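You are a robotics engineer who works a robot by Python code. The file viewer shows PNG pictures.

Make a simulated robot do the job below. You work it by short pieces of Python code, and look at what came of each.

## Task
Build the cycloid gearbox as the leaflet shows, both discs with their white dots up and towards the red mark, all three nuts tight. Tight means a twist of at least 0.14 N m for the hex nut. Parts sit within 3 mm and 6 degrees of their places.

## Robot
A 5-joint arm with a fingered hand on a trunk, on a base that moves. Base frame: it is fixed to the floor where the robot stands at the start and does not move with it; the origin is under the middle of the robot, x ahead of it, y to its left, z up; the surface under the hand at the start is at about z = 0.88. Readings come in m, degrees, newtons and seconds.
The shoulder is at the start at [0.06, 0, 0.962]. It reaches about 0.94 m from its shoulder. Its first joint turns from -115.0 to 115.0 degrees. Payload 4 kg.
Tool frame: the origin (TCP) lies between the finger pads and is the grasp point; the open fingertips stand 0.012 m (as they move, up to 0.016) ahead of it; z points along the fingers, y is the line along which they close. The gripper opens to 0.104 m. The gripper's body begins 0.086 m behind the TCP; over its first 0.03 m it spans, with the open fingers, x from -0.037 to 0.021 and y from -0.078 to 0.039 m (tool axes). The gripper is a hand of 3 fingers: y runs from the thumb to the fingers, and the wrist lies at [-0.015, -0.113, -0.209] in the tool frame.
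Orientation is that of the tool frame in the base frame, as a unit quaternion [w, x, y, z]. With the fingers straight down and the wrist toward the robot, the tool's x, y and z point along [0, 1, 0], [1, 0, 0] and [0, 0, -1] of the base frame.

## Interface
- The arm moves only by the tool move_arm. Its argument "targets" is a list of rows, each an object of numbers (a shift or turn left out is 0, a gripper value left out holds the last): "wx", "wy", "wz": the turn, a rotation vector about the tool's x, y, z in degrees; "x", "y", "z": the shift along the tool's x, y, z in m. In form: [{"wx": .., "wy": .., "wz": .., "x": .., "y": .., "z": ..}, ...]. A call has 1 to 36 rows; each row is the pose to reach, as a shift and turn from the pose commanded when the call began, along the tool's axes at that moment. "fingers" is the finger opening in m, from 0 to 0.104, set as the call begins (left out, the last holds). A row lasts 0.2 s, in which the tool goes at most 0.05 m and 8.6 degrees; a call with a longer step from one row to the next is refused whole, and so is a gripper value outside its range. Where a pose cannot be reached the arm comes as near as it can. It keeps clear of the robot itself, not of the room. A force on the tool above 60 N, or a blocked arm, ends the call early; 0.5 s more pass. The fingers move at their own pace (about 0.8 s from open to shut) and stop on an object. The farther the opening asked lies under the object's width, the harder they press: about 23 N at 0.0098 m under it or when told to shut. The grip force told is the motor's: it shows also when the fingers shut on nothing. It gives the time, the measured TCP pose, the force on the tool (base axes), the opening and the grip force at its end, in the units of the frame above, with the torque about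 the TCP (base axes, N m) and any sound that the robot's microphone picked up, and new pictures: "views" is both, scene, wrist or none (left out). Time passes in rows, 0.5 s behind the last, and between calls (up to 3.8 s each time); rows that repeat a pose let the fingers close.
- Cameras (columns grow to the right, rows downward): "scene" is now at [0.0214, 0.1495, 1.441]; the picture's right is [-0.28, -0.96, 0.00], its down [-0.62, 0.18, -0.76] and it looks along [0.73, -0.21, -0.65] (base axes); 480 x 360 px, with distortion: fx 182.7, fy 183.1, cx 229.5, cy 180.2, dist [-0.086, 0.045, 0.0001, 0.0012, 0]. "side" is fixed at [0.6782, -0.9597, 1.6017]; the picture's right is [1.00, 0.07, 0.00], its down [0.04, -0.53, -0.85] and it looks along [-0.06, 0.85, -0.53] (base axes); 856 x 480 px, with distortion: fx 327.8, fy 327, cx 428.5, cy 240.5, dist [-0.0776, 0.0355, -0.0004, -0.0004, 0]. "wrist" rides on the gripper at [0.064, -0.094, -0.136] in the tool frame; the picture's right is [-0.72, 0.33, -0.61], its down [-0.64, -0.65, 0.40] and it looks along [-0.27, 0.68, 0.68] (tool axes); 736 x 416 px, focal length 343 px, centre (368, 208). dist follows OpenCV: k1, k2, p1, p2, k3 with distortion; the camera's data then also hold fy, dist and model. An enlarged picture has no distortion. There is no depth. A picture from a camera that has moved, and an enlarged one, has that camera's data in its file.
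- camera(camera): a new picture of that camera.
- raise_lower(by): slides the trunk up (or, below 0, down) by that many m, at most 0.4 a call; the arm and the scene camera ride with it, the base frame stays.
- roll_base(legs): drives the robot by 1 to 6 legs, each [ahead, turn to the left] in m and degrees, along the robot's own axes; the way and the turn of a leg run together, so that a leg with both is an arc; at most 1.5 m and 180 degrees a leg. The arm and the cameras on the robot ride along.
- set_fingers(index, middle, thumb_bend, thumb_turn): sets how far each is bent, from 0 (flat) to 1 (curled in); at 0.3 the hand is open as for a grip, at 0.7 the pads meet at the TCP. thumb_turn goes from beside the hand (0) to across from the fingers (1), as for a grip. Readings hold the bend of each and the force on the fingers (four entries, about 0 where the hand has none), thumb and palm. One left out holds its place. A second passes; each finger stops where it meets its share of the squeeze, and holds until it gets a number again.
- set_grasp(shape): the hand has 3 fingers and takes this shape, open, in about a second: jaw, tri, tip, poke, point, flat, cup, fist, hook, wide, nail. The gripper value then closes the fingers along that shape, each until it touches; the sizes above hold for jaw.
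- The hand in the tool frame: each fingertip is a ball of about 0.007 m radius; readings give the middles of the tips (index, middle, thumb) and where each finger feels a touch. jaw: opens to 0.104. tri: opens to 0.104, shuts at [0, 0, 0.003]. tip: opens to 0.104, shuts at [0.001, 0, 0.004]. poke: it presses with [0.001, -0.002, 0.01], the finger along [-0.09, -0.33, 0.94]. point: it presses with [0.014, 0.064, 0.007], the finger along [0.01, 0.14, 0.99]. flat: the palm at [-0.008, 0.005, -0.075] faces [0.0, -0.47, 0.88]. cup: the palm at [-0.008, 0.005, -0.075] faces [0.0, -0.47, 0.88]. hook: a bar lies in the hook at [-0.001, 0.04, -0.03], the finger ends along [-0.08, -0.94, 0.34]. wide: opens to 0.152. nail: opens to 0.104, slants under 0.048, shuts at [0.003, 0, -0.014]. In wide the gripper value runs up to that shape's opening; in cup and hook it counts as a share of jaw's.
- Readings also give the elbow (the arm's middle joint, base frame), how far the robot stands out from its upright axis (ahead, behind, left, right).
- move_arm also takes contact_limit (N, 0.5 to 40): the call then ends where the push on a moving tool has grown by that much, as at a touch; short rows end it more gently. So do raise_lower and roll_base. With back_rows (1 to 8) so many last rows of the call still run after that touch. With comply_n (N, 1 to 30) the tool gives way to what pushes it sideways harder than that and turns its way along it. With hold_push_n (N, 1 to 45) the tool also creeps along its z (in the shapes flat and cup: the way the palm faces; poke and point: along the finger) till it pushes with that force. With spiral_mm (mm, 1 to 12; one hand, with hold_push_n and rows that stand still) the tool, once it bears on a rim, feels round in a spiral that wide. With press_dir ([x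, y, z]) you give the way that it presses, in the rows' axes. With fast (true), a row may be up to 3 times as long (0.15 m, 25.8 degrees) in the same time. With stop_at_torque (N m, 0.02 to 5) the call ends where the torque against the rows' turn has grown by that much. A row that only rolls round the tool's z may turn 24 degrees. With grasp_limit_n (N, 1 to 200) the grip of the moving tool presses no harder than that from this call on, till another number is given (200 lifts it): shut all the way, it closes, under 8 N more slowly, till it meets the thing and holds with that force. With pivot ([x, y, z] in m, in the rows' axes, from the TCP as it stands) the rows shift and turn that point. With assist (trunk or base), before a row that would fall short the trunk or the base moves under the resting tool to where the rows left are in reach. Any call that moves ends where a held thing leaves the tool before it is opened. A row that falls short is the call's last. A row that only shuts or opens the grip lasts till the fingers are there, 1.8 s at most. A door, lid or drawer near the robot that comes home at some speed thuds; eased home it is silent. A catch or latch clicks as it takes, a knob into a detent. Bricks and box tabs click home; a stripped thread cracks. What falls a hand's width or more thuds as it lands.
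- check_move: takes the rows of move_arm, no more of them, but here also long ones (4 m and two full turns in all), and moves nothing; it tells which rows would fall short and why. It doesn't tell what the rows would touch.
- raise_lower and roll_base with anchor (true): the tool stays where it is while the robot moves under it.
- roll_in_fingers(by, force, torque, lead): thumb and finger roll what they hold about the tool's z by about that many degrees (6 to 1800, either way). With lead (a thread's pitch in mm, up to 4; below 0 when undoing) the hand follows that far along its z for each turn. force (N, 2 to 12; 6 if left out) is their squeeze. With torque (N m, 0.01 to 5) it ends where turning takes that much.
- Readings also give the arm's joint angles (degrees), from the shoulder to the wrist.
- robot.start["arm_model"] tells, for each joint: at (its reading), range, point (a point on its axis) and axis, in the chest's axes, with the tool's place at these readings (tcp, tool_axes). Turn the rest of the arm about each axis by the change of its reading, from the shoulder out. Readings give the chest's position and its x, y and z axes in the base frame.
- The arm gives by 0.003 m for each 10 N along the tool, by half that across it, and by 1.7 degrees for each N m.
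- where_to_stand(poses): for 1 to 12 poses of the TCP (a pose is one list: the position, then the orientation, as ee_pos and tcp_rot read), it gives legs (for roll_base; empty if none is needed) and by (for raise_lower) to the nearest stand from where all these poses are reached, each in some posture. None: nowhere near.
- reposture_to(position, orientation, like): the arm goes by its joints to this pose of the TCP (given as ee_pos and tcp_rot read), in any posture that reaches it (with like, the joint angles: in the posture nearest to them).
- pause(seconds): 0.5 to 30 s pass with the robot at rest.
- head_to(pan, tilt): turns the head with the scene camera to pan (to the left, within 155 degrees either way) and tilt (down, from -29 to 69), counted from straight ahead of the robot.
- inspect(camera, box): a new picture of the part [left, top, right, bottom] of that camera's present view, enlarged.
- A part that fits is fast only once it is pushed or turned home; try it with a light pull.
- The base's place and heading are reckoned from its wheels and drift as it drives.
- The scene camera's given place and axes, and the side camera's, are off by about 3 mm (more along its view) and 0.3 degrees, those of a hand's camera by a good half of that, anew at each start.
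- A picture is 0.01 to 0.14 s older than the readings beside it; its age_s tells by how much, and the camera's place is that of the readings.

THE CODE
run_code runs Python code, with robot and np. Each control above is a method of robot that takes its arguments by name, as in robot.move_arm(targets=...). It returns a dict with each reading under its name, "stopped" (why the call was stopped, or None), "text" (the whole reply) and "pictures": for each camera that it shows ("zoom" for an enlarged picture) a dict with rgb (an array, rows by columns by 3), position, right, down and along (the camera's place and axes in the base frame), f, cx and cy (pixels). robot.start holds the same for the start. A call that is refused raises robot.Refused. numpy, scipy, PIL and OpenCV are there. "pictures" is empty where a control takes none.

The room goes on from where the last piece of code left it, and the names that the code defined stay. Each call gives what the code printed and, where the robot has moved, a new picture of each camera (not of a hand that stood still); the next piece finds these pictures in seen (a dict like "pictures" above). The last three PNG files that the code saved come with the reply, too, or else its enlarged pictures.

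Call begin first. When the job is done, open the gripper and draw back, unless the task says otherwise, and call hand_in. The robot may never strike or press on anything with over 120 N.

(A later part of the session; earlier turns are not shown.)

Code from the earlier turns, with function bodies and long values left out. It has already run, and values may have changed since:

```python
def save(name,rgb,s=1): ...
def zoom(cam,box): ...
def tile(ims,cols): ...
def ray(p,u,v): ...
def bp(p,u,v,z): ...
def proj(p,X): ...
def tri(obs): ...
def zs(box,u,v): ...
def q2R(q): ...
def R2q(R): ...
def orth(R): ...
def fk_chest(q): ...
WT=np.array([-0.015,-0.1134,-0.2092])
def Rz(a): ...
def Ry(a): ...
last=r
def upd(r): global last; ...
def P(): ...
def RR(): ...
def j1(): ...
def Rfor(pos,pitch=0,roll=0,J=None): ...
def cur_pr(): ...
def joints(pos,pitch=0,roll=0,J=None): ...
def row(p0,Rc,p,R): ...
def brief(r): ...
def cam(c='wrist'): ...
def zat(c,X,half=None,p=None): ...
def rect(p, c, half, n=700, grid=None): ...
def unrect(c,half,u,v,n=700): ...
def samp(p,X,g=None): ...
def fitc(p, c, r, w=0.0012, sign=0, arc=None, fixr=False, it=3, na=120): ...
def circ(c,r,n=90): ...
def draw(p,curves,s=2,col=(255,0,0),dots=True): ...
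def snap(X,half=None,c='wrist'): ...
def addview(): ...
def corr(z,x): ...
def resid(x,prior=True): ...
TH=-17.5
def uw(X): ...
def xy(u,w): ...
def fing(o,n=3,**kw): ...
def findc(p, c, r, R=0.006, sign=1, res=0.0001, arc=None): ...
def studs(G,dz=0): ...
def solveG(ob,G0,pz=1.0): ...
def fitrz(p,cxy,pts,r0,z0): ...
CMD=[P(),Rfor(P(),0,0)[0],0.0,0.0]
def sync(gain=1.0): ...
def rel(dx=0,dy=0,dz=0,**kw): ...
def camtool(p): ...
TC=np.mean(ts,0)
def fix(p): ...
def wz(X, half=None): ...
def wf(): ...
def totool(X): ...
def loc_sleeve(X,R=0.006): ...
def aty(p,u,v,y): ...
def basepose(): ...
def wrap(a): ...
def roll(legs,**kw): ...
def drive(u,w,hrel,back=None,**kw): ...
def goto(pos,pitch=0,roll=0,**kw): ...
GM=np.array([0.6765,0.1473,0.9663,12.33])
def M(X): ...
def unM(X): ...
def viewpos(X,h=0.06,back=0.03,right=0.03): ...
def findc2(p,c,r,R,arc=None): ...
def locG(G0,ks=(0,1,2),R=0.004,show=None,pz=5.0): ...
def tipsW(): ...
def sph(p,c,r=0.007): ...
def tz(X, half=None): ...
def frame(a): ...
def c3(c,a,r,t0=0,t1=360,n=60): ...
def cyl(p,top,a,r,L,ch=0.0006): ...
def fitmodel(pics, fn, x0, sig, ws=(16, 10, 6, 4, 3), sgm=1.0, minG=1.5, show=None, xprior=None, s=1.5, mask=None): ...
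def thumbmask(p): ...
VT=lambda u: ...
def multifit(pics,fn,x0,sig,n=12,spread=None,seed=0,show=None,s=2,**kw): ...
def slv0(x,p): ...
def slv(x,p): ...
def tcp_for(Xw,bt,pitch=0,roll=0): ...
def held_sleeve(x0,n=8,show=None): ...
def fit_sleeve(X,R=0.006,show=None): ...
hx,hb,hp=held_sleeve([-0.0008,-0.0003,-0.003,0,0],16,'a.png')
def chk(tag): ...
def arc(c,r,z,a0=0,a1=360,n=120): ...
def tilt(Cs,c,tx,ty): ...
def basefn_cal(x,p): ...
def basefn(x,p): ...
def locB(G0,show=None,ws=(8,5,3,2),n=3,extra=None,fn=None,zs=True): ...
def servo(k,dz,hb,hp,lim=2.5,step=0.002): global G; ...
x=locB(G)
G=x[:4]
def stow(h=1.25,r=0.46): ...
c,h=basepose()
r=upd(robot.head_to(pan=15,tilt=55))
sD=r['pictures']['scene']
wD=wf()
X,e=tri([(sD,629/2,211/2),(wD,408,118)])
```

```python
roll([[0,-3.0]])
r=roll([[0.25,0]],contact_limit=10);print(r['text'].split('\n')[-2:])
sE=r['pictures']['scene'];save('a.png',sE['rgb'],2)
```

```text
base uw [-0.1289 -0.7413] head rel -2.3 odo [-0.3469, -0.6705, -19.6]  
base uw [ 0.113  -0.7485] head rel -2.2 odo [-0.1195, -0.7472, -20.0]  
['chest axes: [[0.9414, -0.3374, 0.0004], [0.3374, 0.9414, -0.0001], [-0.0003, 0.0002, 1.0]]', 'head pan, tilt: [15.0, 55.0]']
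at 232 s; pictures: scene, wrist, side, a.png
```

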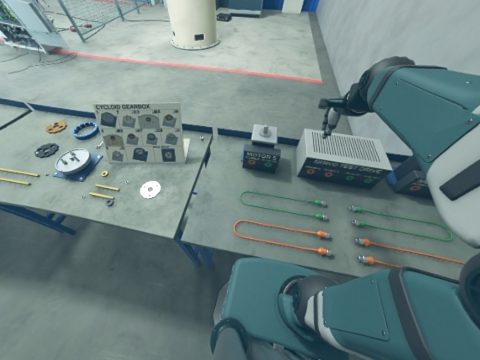

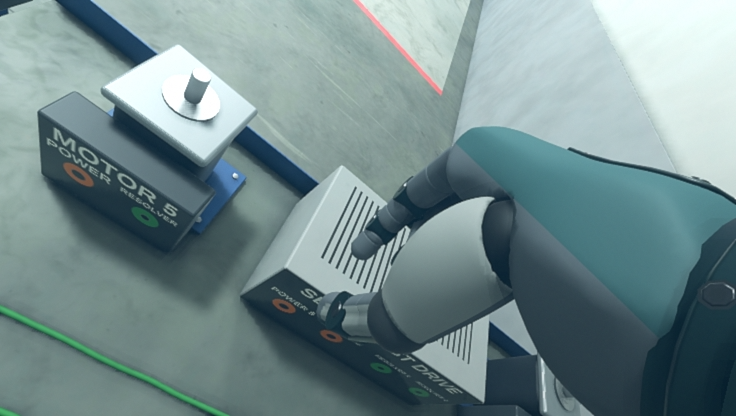

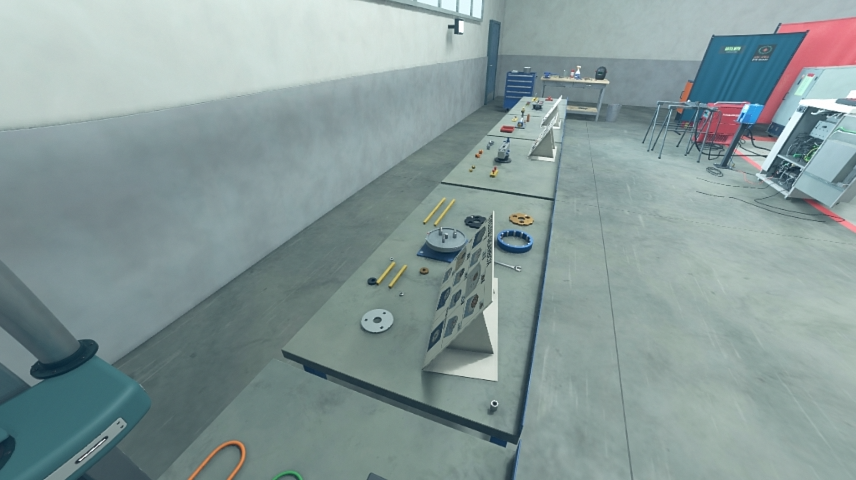

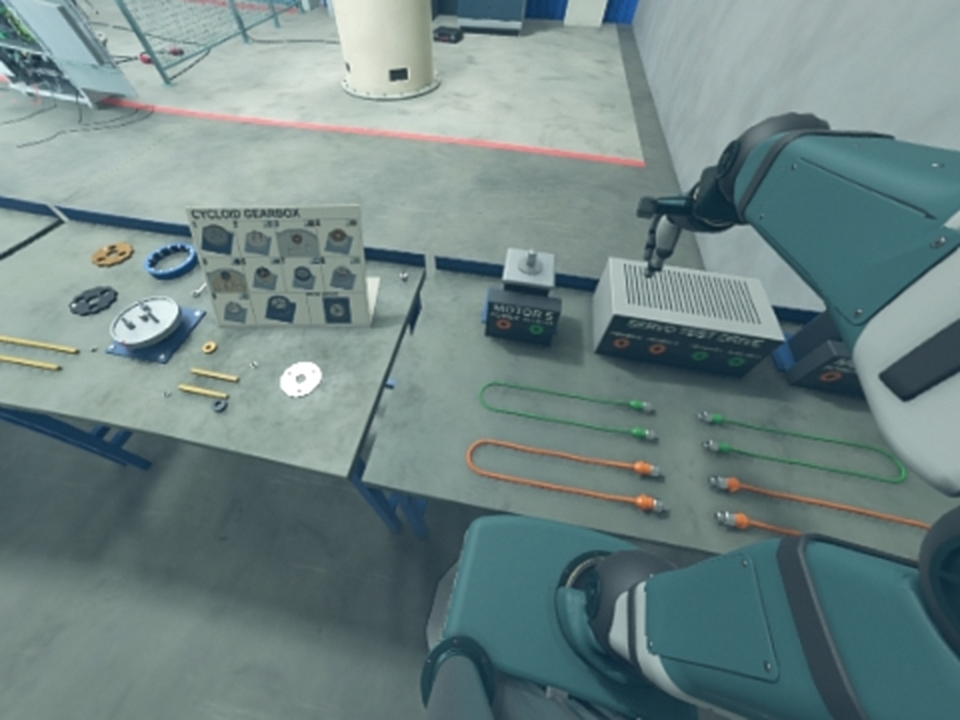

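```python
print('leg',uw(bp(sE,423/2,537/2,0)),'edge',uw(bp(sE,364/2,481/2,.88)),uw(bp(sE,700/2,551/2,.88)),'sleeve',uw(bp(sE,403.5/2,275/2,.895)))
r=roll([[0.145,0]],contact_limit=10)
sF=r['pictures']['scene']
s3p=bp(sE,403.5/2,275/2,.895);s3p[2]=0.900;print(joints(s3p))
R_,az=Rfor(s3p);ey=R_[:,1];ex=R_[:,0]
goto(s3p-0.22*ey+[0,0,0.35],0)
goto(s3p-0.10*ey-0.02*ex+[0,0,0.25],0,hold=2)
```

```text
leg [ 0.3409 -0.3583] edge [ 0.2997 -0.3215] [ 0.3117 -0.9756] sleeve [ 0.8821 -0.2209]
base uw [ 0.2544 -0.7557] head rel -2.2 odo [0.015, -0.7955, -19.7]  
[24.8104 71.3178 45.008  26.6742  0.    ]
t 238.5 pos [ 0.5741 -0.5668  1.25  ] pitch/roll/az 0.0 0.0 25.1 F [0.0, -0.4, -0.9] op 0.0258 gf 0.1   
t 240.3 pos [ 0.6936 -0.5359  1.1508] pitch/roll/az -0.1 0.3 23.1 F [0.79, 0.21, -0.02] op 0.0258 gf 0.1
at 240 s; pictures: scene, wrist, side
```

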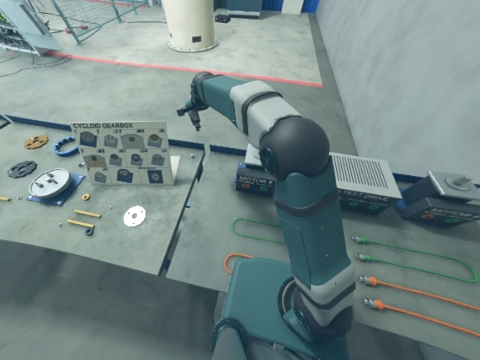

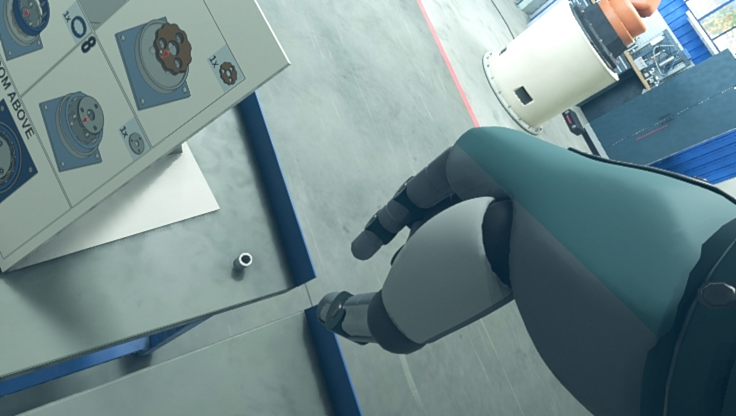

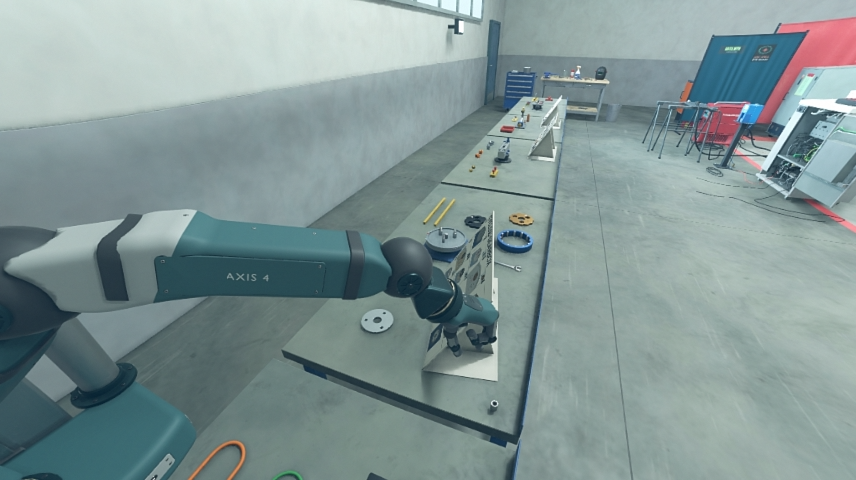

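```python
w=seen['wrist'];w=fix(w)
s3p=bp(w,245,260,0.900);A=bp(w,2,272,0.88);Bt=bp(w,290,65,1.142);Cc=bp(w,219,208,0.882);print(uw(s3p),uw(A),uw(Bt),uw(Cc),joints(s3p))
def segd(X,A,B):
    t=np.clip((X-A)@(B-A)/((B-A)@(B-A)),0,1);return np.linalg.norm(X-A-t*(B-A))
R_,az=Rfor(s3p);ey=R_[:,1];ex=R_[:,0]
path=[s3p-0.08*ey-0.02*ex+[0,0,0.06],s3p+[0,0,0.045],s3p]
for p_ in path:
    R=Rfor(p_)[0];print([round(segd(p_+R@np.array(t),A,Bt),3) for t in (TC,[0.02,0.04,-0.09],[0.02,0.04,-0.03],WT)])
goto(path[0],0,contact_limit=5,hold=1)
s3p=fit_sleeve(s3p,0.008);print(uw(s3p))
```

```text
[ 0.8798 -0.226 ] [ 0.6846 -0.1922] [ 0.8339 -0.1614] [ 0.8726 -0.1506] [24.6286 69.9302 47.7841 25.2858  0.    ]
[np.float64(0.154), np.float64(0.104), np.float64(0.12), np.float64(0.23)]
[np.float64(0.076), np.float64(0.108), np.float64(0.137), np.float64(0.154)]
[np.float64(0.067), np.float64(0.13), np.float64(0.159), np.float64(0.147)]
t 248.4 pos [ 0.7061 -0.531   0.9597] pitch/roll/az -0.1 0.2 23.1 F [0.6, -1.3, -0.4] op 0.0258 gf 0.0   
sleeve [ 0.772  -0.4805  0.9005] 0.9451612903225807
[ 0.8807 -0.2261]
at 248 s; pictures: scene, wrist, side, 527_zoom.png
```

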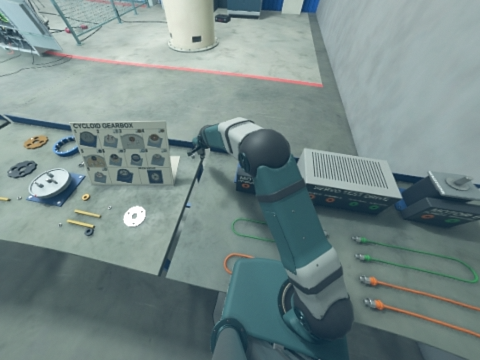

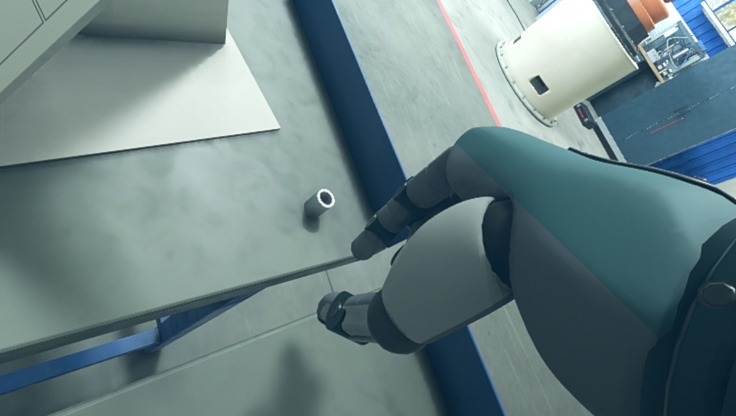

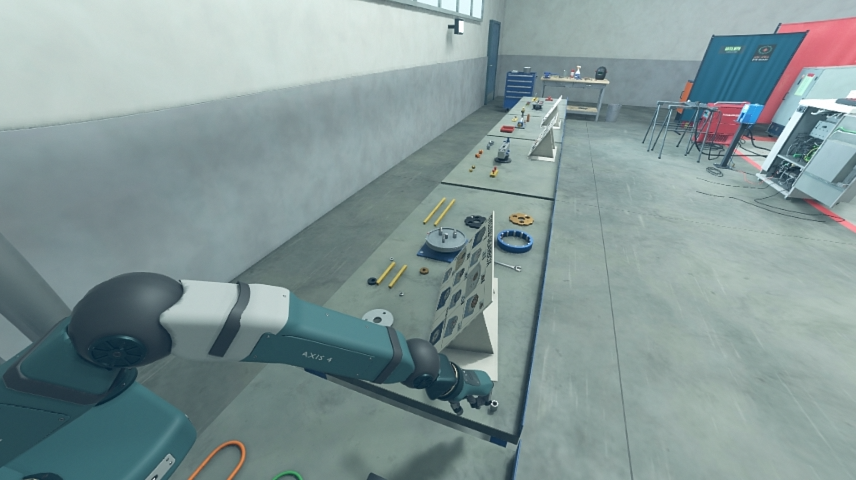

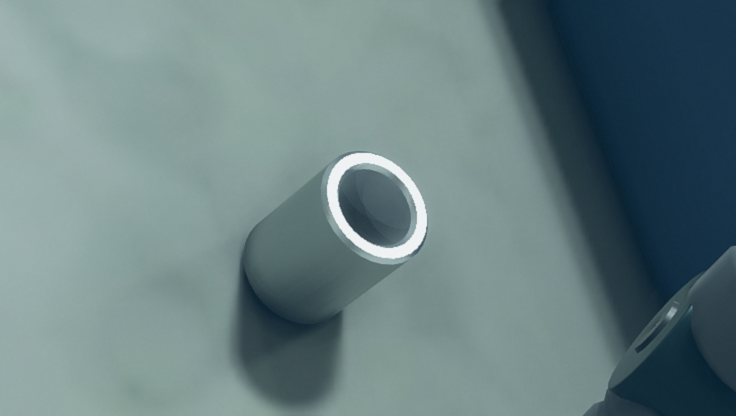

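```python
r=goto([s3p[0],s3p[1],0.94],0,hold=2,contact_limit=4,fingers=0.029)
assert not r['stopped']
s3p=fit_sleeve(s3p,0.004)
goto([s3p[0],s3p[1],0.915],0,hold=2,gain=0,contact_limit=3,step=0.004)
s3p=fit_sleeve(s3p,0.003)
r=goto([s3p[0],s3p[1],s3p[2]-0.002],0,step=0.003,contact_limit=2.5,hold=2,gain=0);print(r['finger forces'],r.get('touch'))
if not r['stopped']:
    x=fit_sleeve(s3p,0.003);print(totool(x));d=x-CMD[0];rel(d[0],d[1],0,hold=2,contact_limit=2.5)
    r=fing(0.0,8,grasp_limit_n=6);brief(r);print(r['finger forces'],r.get('touch'),r['fingertips'])
    rel(0,0,0.04,step=0.008)
    r=goto(path[0],0,step=0.015,hold=2);print(r['finger forces'])
    hx,hb,hp=held_sleeve([-0.0008,-0.0003,-0.003,0,0],20,'a.png');print(hb,hp)
```

```text
t 252.4 pos [ 0.7723 -0.4819  0.9403] pitch/roll/az 0.1 -0.1 24.5 F [0.14, -0.01, 0.04] op 0.0297 gf 0.0   
sleeve [ 0.7715 -0.4808  0.9   ] 0.8483870967741935
t 254.4 pos [ 0.7709 -0.4823  0.9142] pitch/roll/az 0.1 -0.1 24.6 F [0.29, -0.1, -0.37] op 0.0297 gf 0.1   
sleeve [ 0.7712 -0.4809  0.9002] 0.7870967741935484
t 256.2 pos [ 0.7704 -0.4815  0.8974] pitch/roll/az 0.1 -0.0 24.6 F [-0.09, -0.15, 0.31] op 0.0297 gf 0.0   
[0.0, 0.0, 0.0, 0.0, 0.1, 0.1] None
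sleeve [ 0.7712 -0.4807  0.9009] 0.8451612903225807
[ 0.0002  0.0002 -0.0027]
t 257.0 pos [ 0.7704 -0.4823  0.8978] pitch/roll/az 0.2 -0.0 24.6 F [0.03, 0.51, 0.2] op 0.0297 gf 0.0   
t 259.6 pos [ 0.7704 -0.4823  0.8977] pitch/roll/az 0.2 -0.0 24.6 F [-0.12, 0.03, 0.01] op 0.0131 gf 5.9   
[5.2, 0.0, 0.0, 0.0, 5.2, 0.0] [[0.0019, 0.0083, 0.0044], None, [0.0001, -0.0079, 0.0032]] [[0.001, 0.0129, 0.0038], [-0.0081, -0.002, -0.0591], [-0.0005, -0.0147, 0.0029]]
t 261.1 pos [ 0.7708 -0.4799  0.9373] pitch/roll/az 0.2 0.1 24.7 F [0.6, -0.3, -0.6] op 0.0131 gf 5.9   
t 262.8 pos [ 0.7059 -0.5312  0.96  ] pitch/roll/az 0.1 -0.3 23.1 F [-0.53, -0.15, -0.16] op 0.0131 gf 6.8   
[5.2, 0.1, 0.1, 0.0, 5.1, 0.1]
held [-0.0006 -0.0002 -0.0027  0.0539  0.0588] 0.27741935483870966
[0.0005 0.001  0.0183] -3.366435404417487
at 263 s; pictures: scene, wrist, side, a.png
```

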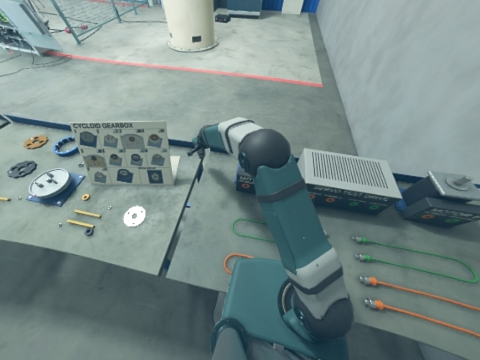

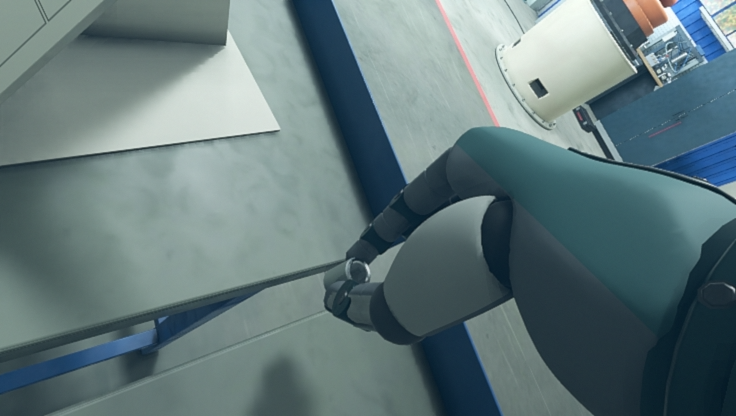

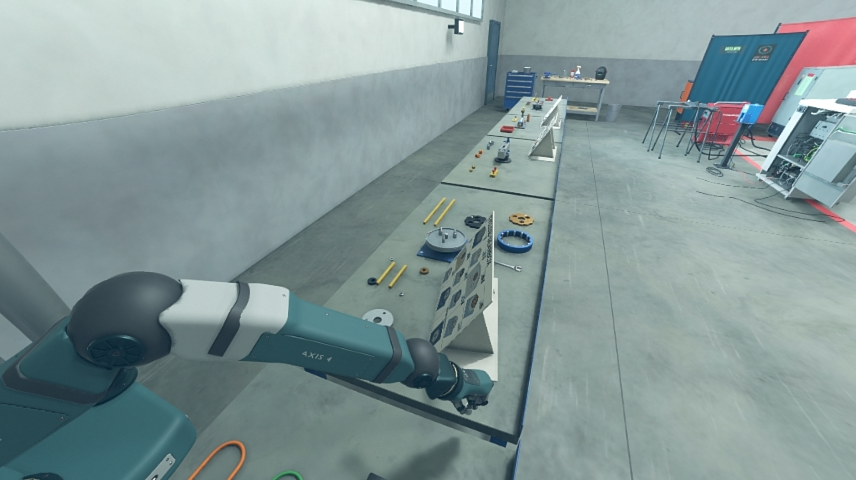

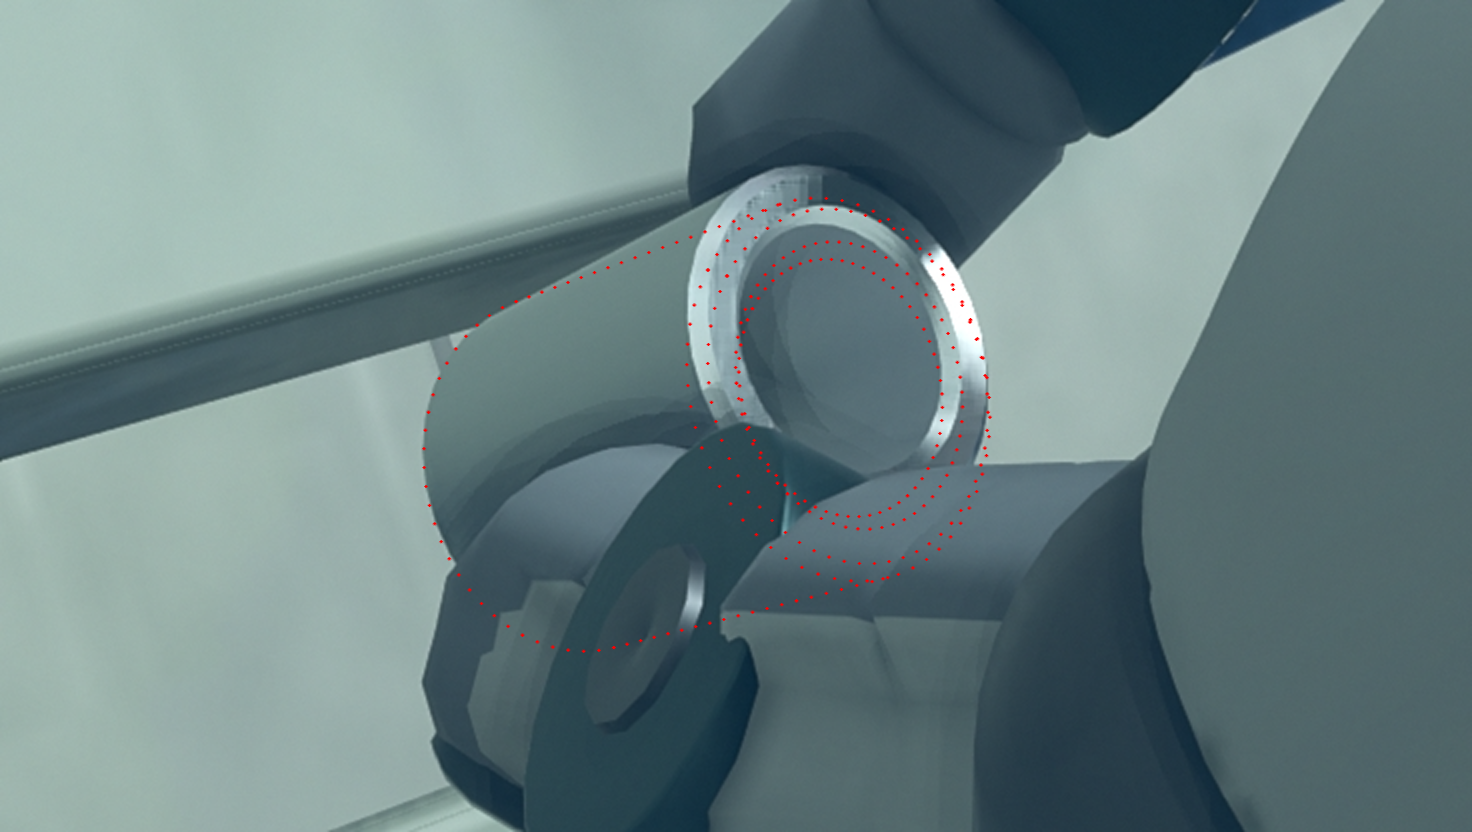

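```python
hx,hb,hp=held_sleeve([0.0003,0.0012,-0.003,0,0],12);print(hb,hp)
goto(s3p-0.12*ey-0.02*ex+[0,0,0.25],0,step=0.02)
goto(s3p-0.28*ey+[0,0,0.35],0,step=0.02)
stow()
r=roll([[-0.385,0]],contact_limit=10)
assert not r['stopped']
c,h=basepose()
r=roll([[0,wrap(TH+90-h)],[1.09,0],[0,-90]]);print(r['finger forces'])
r=upd(robot.head_to(pan=0,tilt=50));sG=r['pictures']['scene'];save('a.png',sG['rgb'],2)
```

```text
held [ 0.0001  0.0014 -0.0026  0.0131 -0.0283] 0.6741935483870968
[0.0004 0.0009 0.0185] 1.6198155277813446
t 265.2 pos [ 0.6717 -0.5501  1.1495] pitch/roll/az -0.3 -0.1 22.7 F [0.2, -0.2, -0.2] op 0.0134 gf 5.9   
t 267.6 pos [ 0.5168 -0.5984  1.2491] pitch/roll/az -0.0 -0.0 24.6 F [-0.1, 0.5, 0.4] op 0.0134 gf 5.3   
t 271.4 pos [ 0.5098 -0.9584  1.2525] pitch/roll/az -0.1 -0.2 -19.6 F [0.2, -1.0, -0.3] op 0.0099 gf 5.9   
base uw [-0.1142 -0.7402] head rel -1.6 odo [-0.3298, -0.6741, -19.0]  
base uw [-0.1379  0.3349] head rel -2.8 odo [-0.0283, 0.3591, -20.3]  
[4.7, 0.1, 0.0, 0.0, 4.7, 0.1]
at 294 s; pictures: scene, wrist, side, a.png
```

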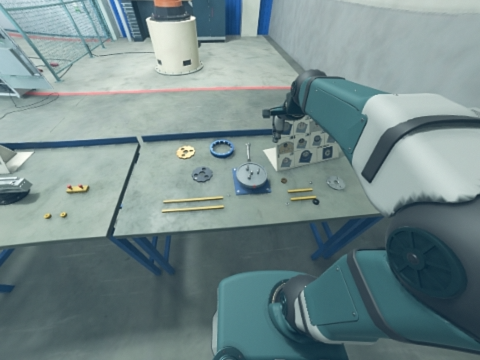

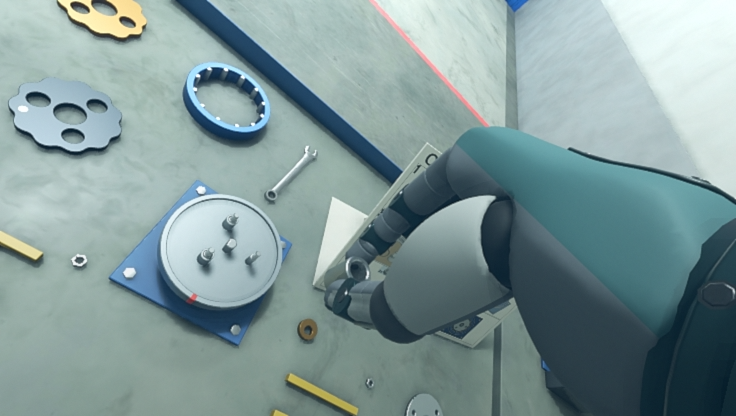

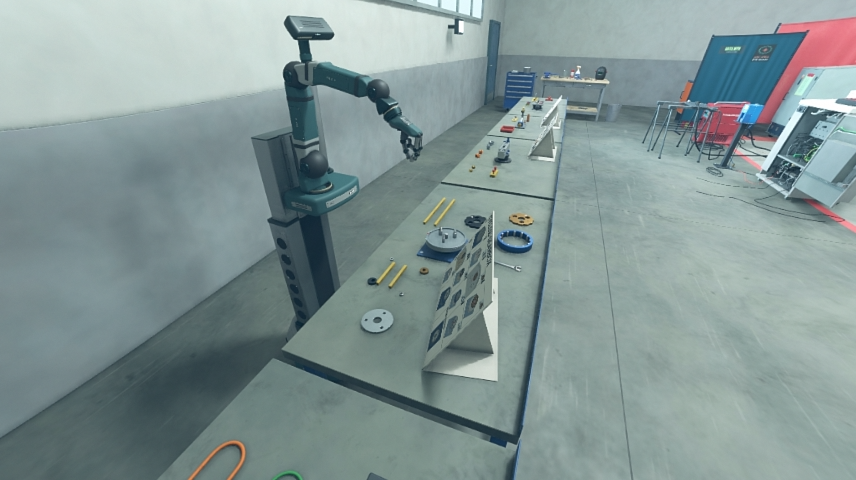

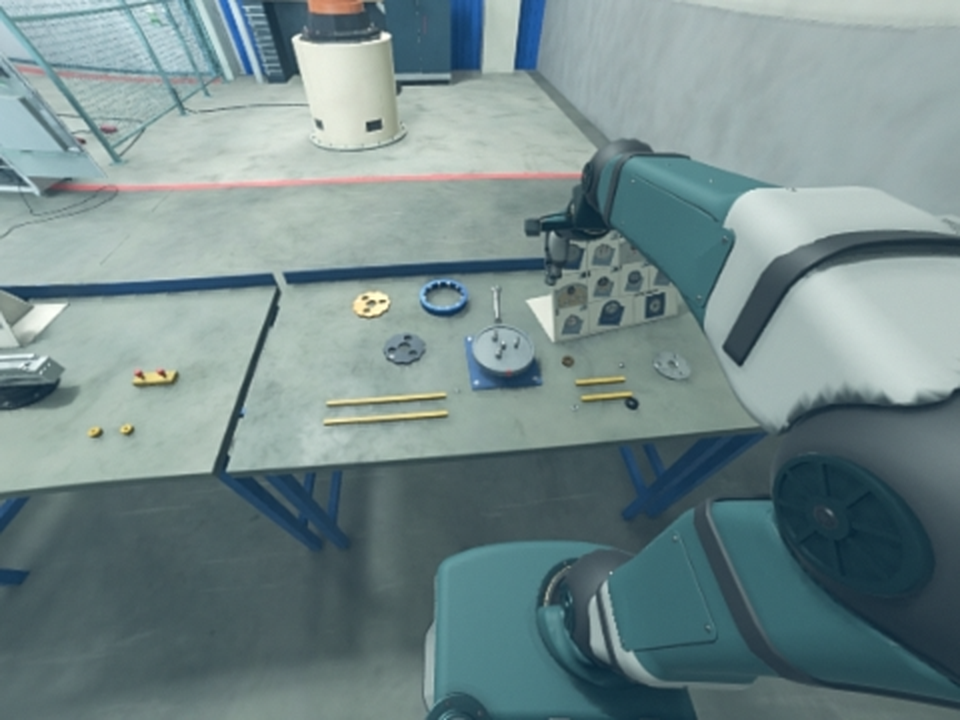

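```python
def coarseB(G0,R=0.06):
    p=wf();c0=np.array([G0[0],G0[1],GM[2]-0.0325]);c,sc=findc(p,c0,0.079,R,1,res=0.0006)
    th=np.arange(0,360,0.5);X=arc(c,0.0765,c[2],0,359.5,720);I=samp(p,X);red=I[:,0]-I[:,1];uv=proj(p,X);red[(uv[:,1]>414)|(uv[:,1]<1)|(uv[:,0]<1)]=0
    if red.max()>25:
        w_=np.clip(red-red.max()*0.5,0,None);a=np.degrees(np.angle((w_*np.exp(1j*np.radians(th))).sum()))%360-150
    else: a=G0[3]
    return np.array([c[0],c[1],GM[2],a])
G=coarseB(G);print(G,uw(G))
roll([[0,2.8+G[3]-GM[3]],[0.15,0]])
goto(viewpos(G[:3],0.10),0,hold=2)
G=coarseB(G,0.02);print(G)
x=locB(G,'a.png');print(x);G=x[:4];print(joints(G[:3]))
hx,hb,hp=held_sleeve(hx,12,'b.png');print(hb,hp)
```

```text
[ 0.7069  0.1812  0.9663 12.3372] [0.6197 0.3854]
base uw [0.0103 0.3355] head rel 0.3 odo [0.1114, 0.3191, -17.2]  
t 298.5 pos [0.6702 0.1601 1.0672] pitch/roll/az -0.0 -0.1 -17.2 F [0.03, 0.2, -0.25] op 0.0112 gf 5.8   
[ 0.7099  0.1819  0.9663 12.3372]
[ 0.7102  0.1814  0.9661 12.3233  0.002  -0.0006]
[-13.7956  29.2695 113.9631  -0.2326   0.    ]
held [ 0.0003  0.0024 -0.0024  0.009  -0.0494] 0.6774193548387096
[0.0004 0.0014 0.0186] 2.8257427858897994
at 299 s; pictures: scene, wrist, side, a.png, b.png
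```

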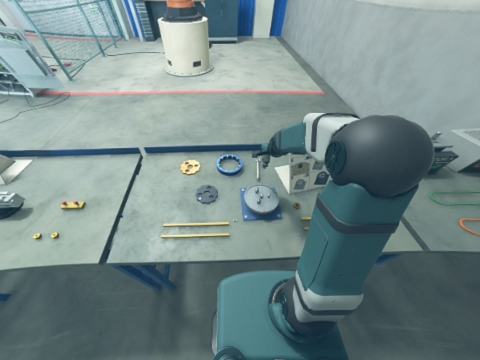

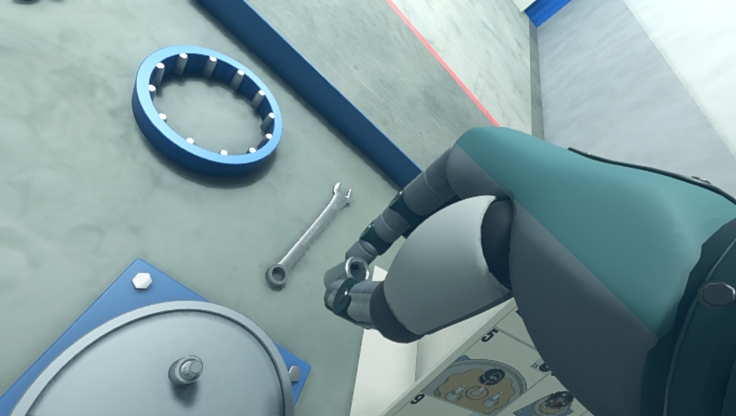

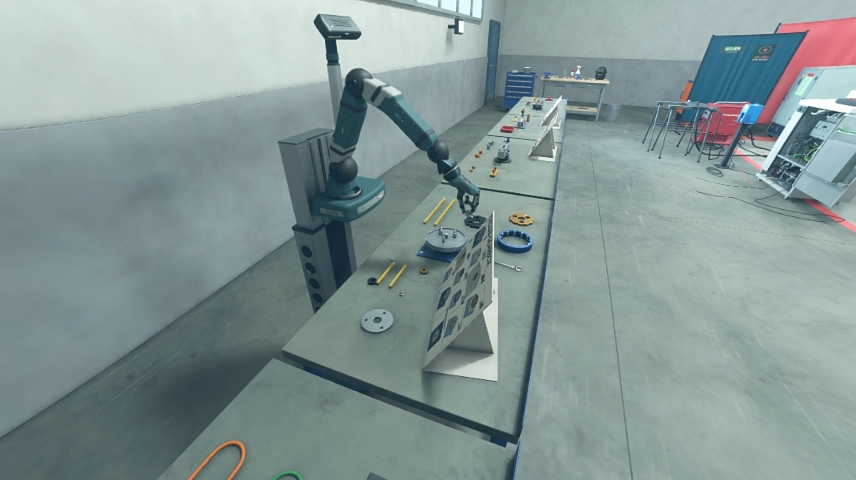

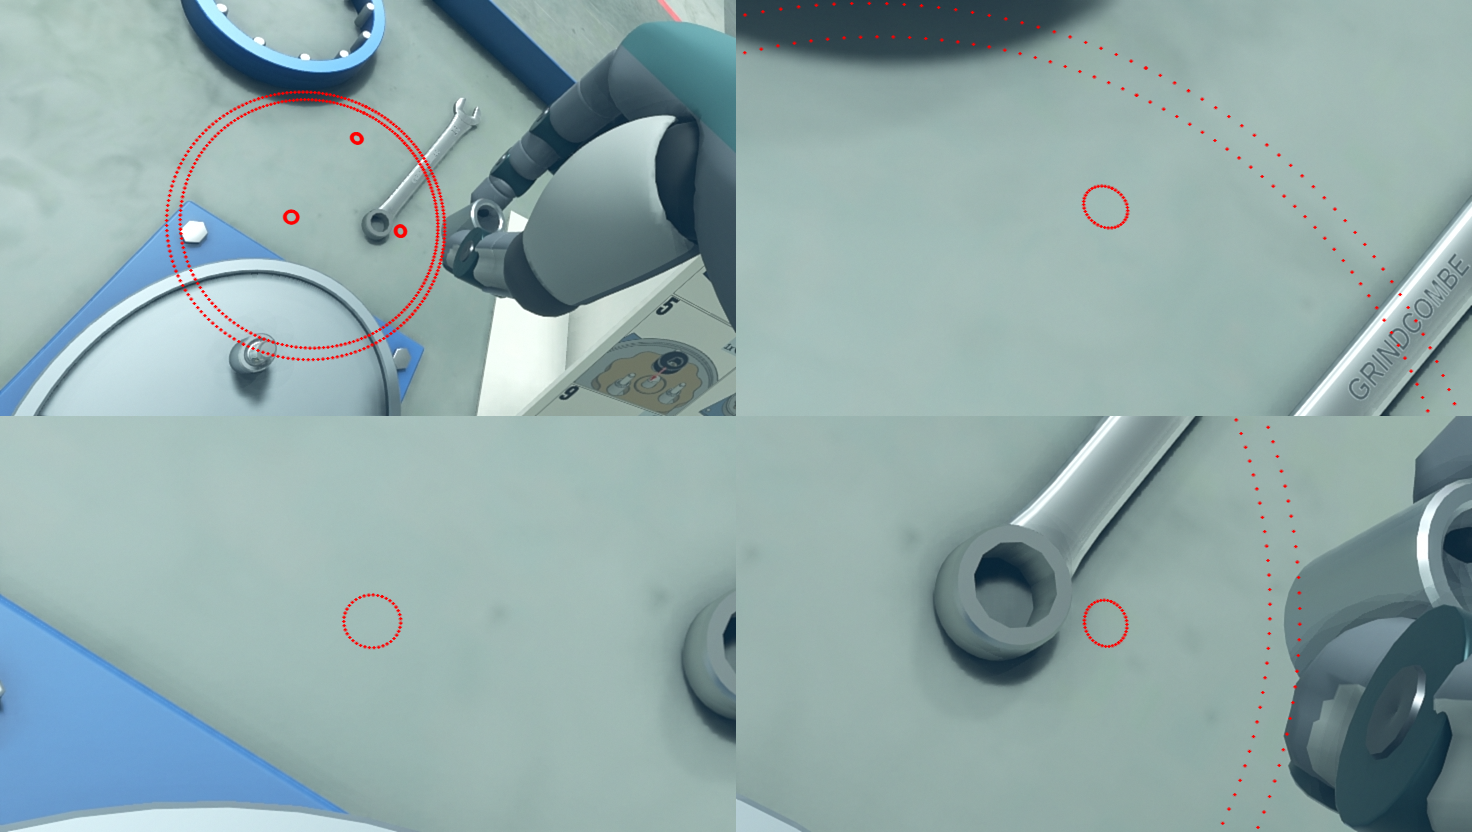

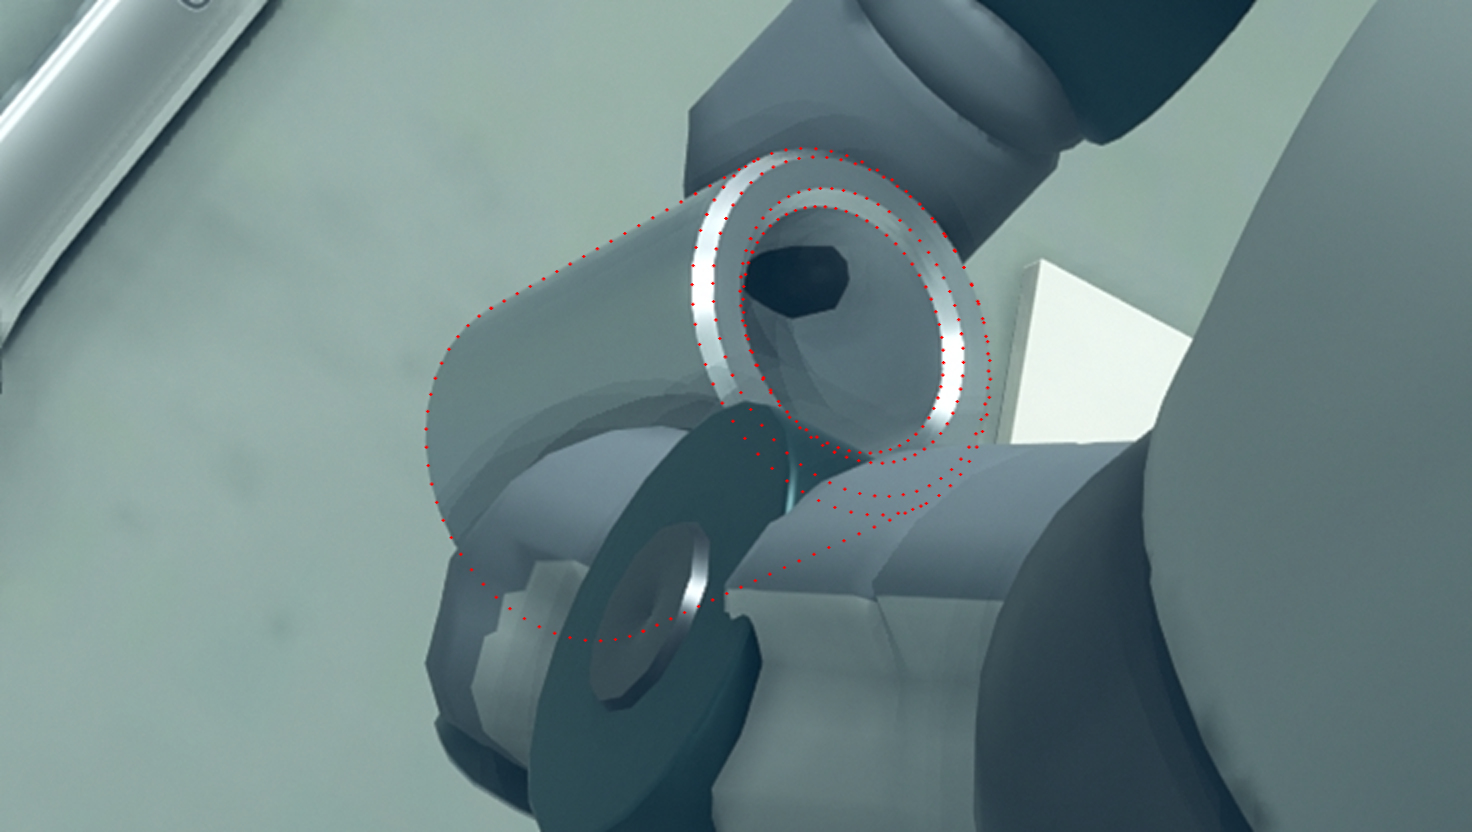

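```python
p=wf();s0=bp(p,191,364,GM[2]);G=np.array([s0[0]-0.034*np.cos(np.radians(12)),s0[1]-0.034*np.sin(np.radians(12)),GM[2],12.3]);print(G,uw(G),joints(G[:3]))
goto(viewpos(G[:3],0.10),0,hold=2)
def coarseB(G0,R=0.06):
    p=wf();c0=np.array([G0[0],G0[1],GM[2]-0.0325]);c,sc=findc(p,c0,0.079,R,1,res=0.0006)
    th=np.arange(0,360,0.5);X=arc(c,0.0765,c[2],0,359.5,720);I=samp(p,X);red=I[:,0]-I[:,1];uv=proj(p,X);red[(uv[:,1]>414)|(uv[:,1]<1)|(uv[:,0]<1)]=0
    print('coarse score %.2f red %.0f'%(sc,red.max()))
    assert red.max()>25,'red mark not found'
    w_=np.clip(red-red.max()*0.5,0,None);a=np.degrees(np.angle((w_*np.exp(1j*np.radians(th))).sum()))%360-150
    return np.array([c[0],c[1],GM[2],a])
G=coarseB(G,0.03);print(G)
x=locB(G,'a.png');print(x);G=x[:4];print(joints(G[:3]))
def mapbase():
    c,h=basepose();return uw(unM(np.r_[c,0])),wrap(h-TH-(G[3]-GM[3]))
print('true stand',mapbase())
```

```text
[ 0.5969  0.1922  0.9663 12.3   ] [0.5115 0.3628] [-15.9364  16.5823 136.2324  -9.8147   0.    ]
t 300.2 pos [0.5606 0.1738 1.0642] pitch/roll/az -0.1 0.3 -19.7 F [-0.28, 0.11, -0.32] op 0.0092 gf 6.2   
coarse score 0.81 red 121
[ 0.5969  0.1874  0.9663 15.0752]
[ 0.5961  0.1874  0.9673 14.8217 -0.001  -0.0035]
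[-16.5759  16.4439 136.1682  -9.6121   0.    ]
true stand (array([0.099 , 0.3433]), np.float64(-2.1672986924697852))
at 300 s; pictures: scene, wrist, side, a.png
```

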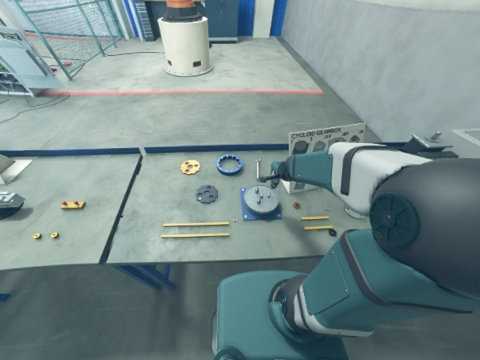

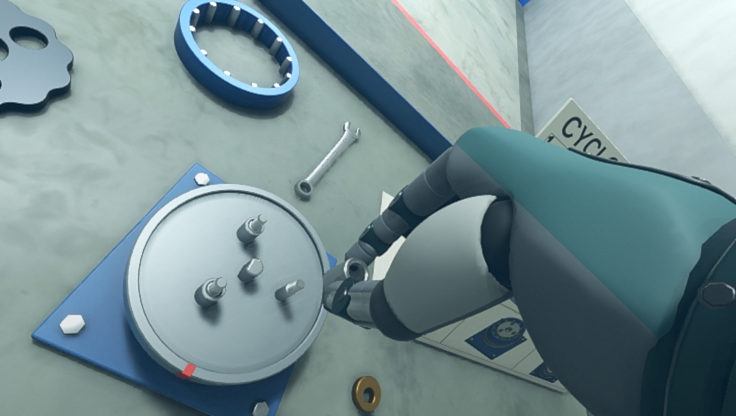

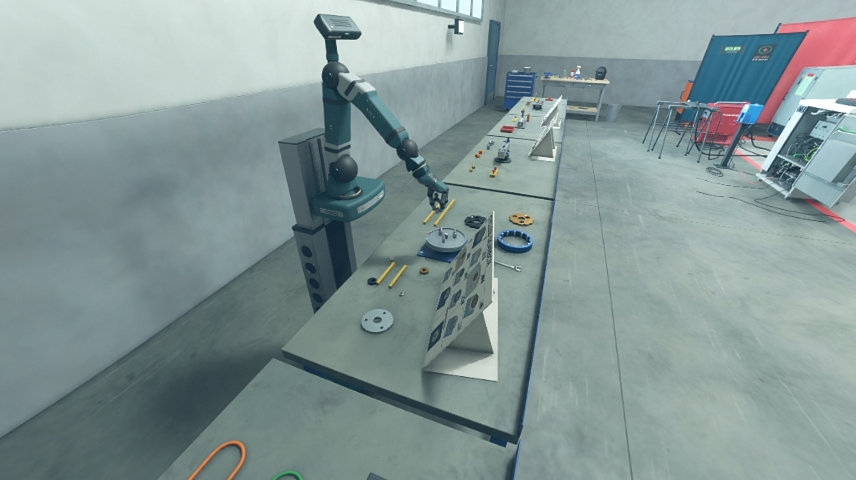

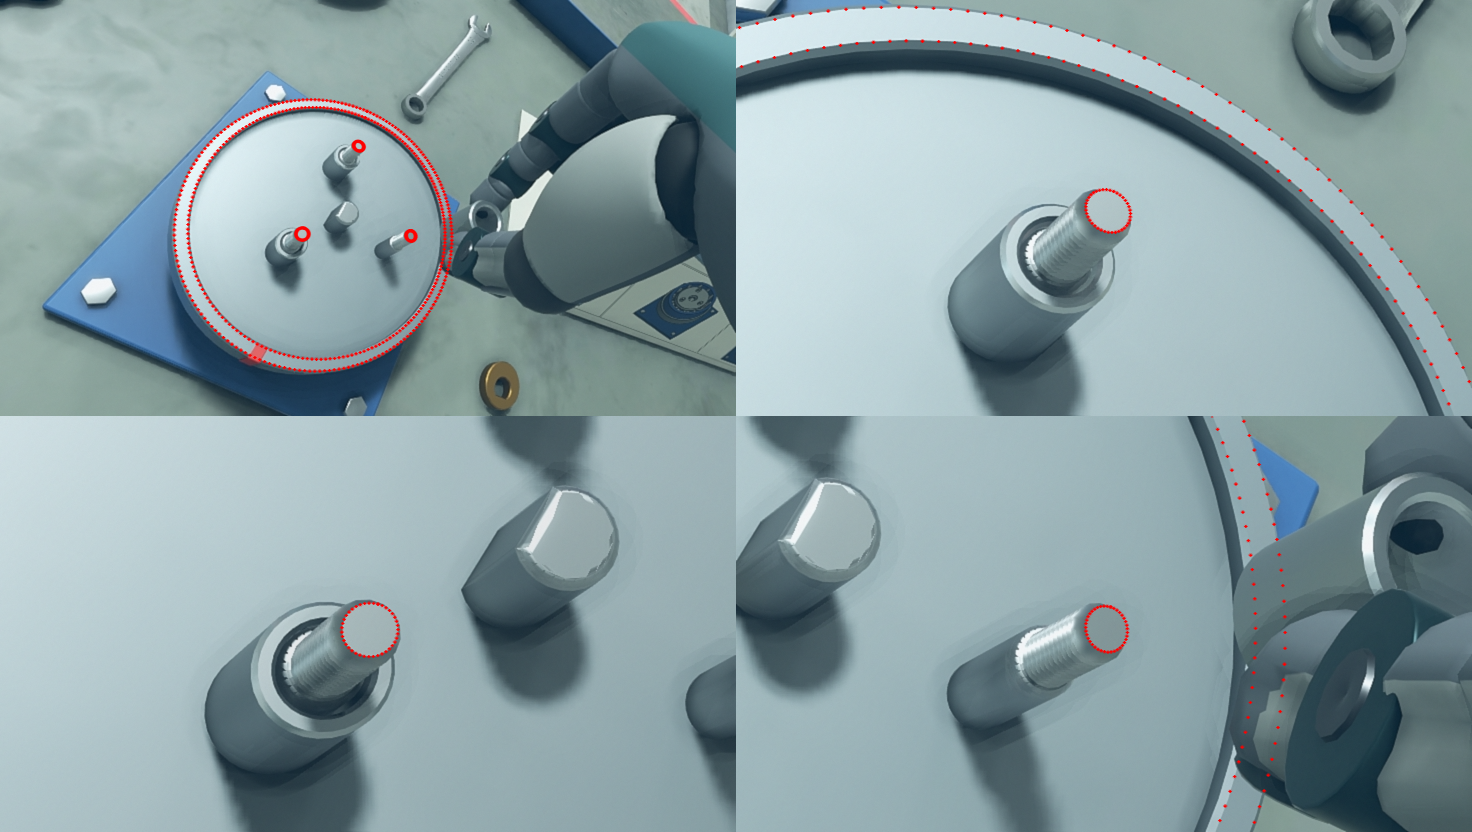

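```python
goto(tcp_for(studs(G,0.025)[2],hb,hp),hp,hold=2)
hx,hb,hp=held_sleeve(hx,8);print(hb,hp,last['finger forces'],last['fingertips'])
x=locB(G);G=x[:4]
for dz in (0.008,0.002,-0.005,-0.011,-0.014,-0.020,-0.027,-0.032,-0.0365):
    r=servo(2,dz,hb,hp,3.0)
    if r['stopped']: break
save('b.png',tz([0,0,0.005],90)['rgb'],1.5)
```

```text
t 301.5 pos [0.5863 0.1567 1.0097] pitch/roll/az 2.8 0.4 -20.8 F [0.0, 0.38, -0.21] op 0.0092 gf 5.6   
held [-0.0001  0.0024 -0.0031  0.0636 -0.1184] 0.36129032258064514
[ 0.0012 -0.0001  0.0178] 6.7544401938169205 [4.8, 0.0, 0.0, 0.1, 4.6, 0.0] [[0.0005, 0.0121, 0.004], [-0.0081, -0.002, -0.0591], [0.0012, -0.0134, 0.0033]]
0.008 off [-0.   -0.53  8.46] F [0.3, 0.4, 0.6] tilt [ 0.01 -0.15] 
0.002 off [-0.52  0.88  1.8 ] F [-0.3, -0.2, -0.4] tilt [-0.09 -0.19] 
-0.005 off [ 0.45  0.13 -5.14] F [-0.7, 0.2, -0.2] tilt [-0.04 -0.2 ] 
-0.011 off [  0.4   -0.42 -10.81] F [-0.3, 0.9, -0.8] tilt [-0.02 -0.17] 
-0.014 off [ -0.55  -0.   -13.7 ] F [0.7, 0.7, -0.9] tilt [-0.01 -0.24] 
-0.02 off [ -0.01   0.18 -19.6 ] F [-0.8, -0.1, 0.4] tilt [-0.01 -0.2 ] 
-0.027 off [  0.46   0.02 -27.48] F [-1.6, 0.8, 0.4] tilt [-0.05 -0.26] 
-0.032 off [  0.03   0.04 -31.8 ] F [0.1, 1.8, 0.1] tilt [-0.01 -0.22] 
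-0.0365 off [ -0.66   0.21 -36.59] F [0.6, 0.0, 0.9] tilt [ 0.02 -0.22]
at 313 s; pictures: scene, wrist, side, b.png
```

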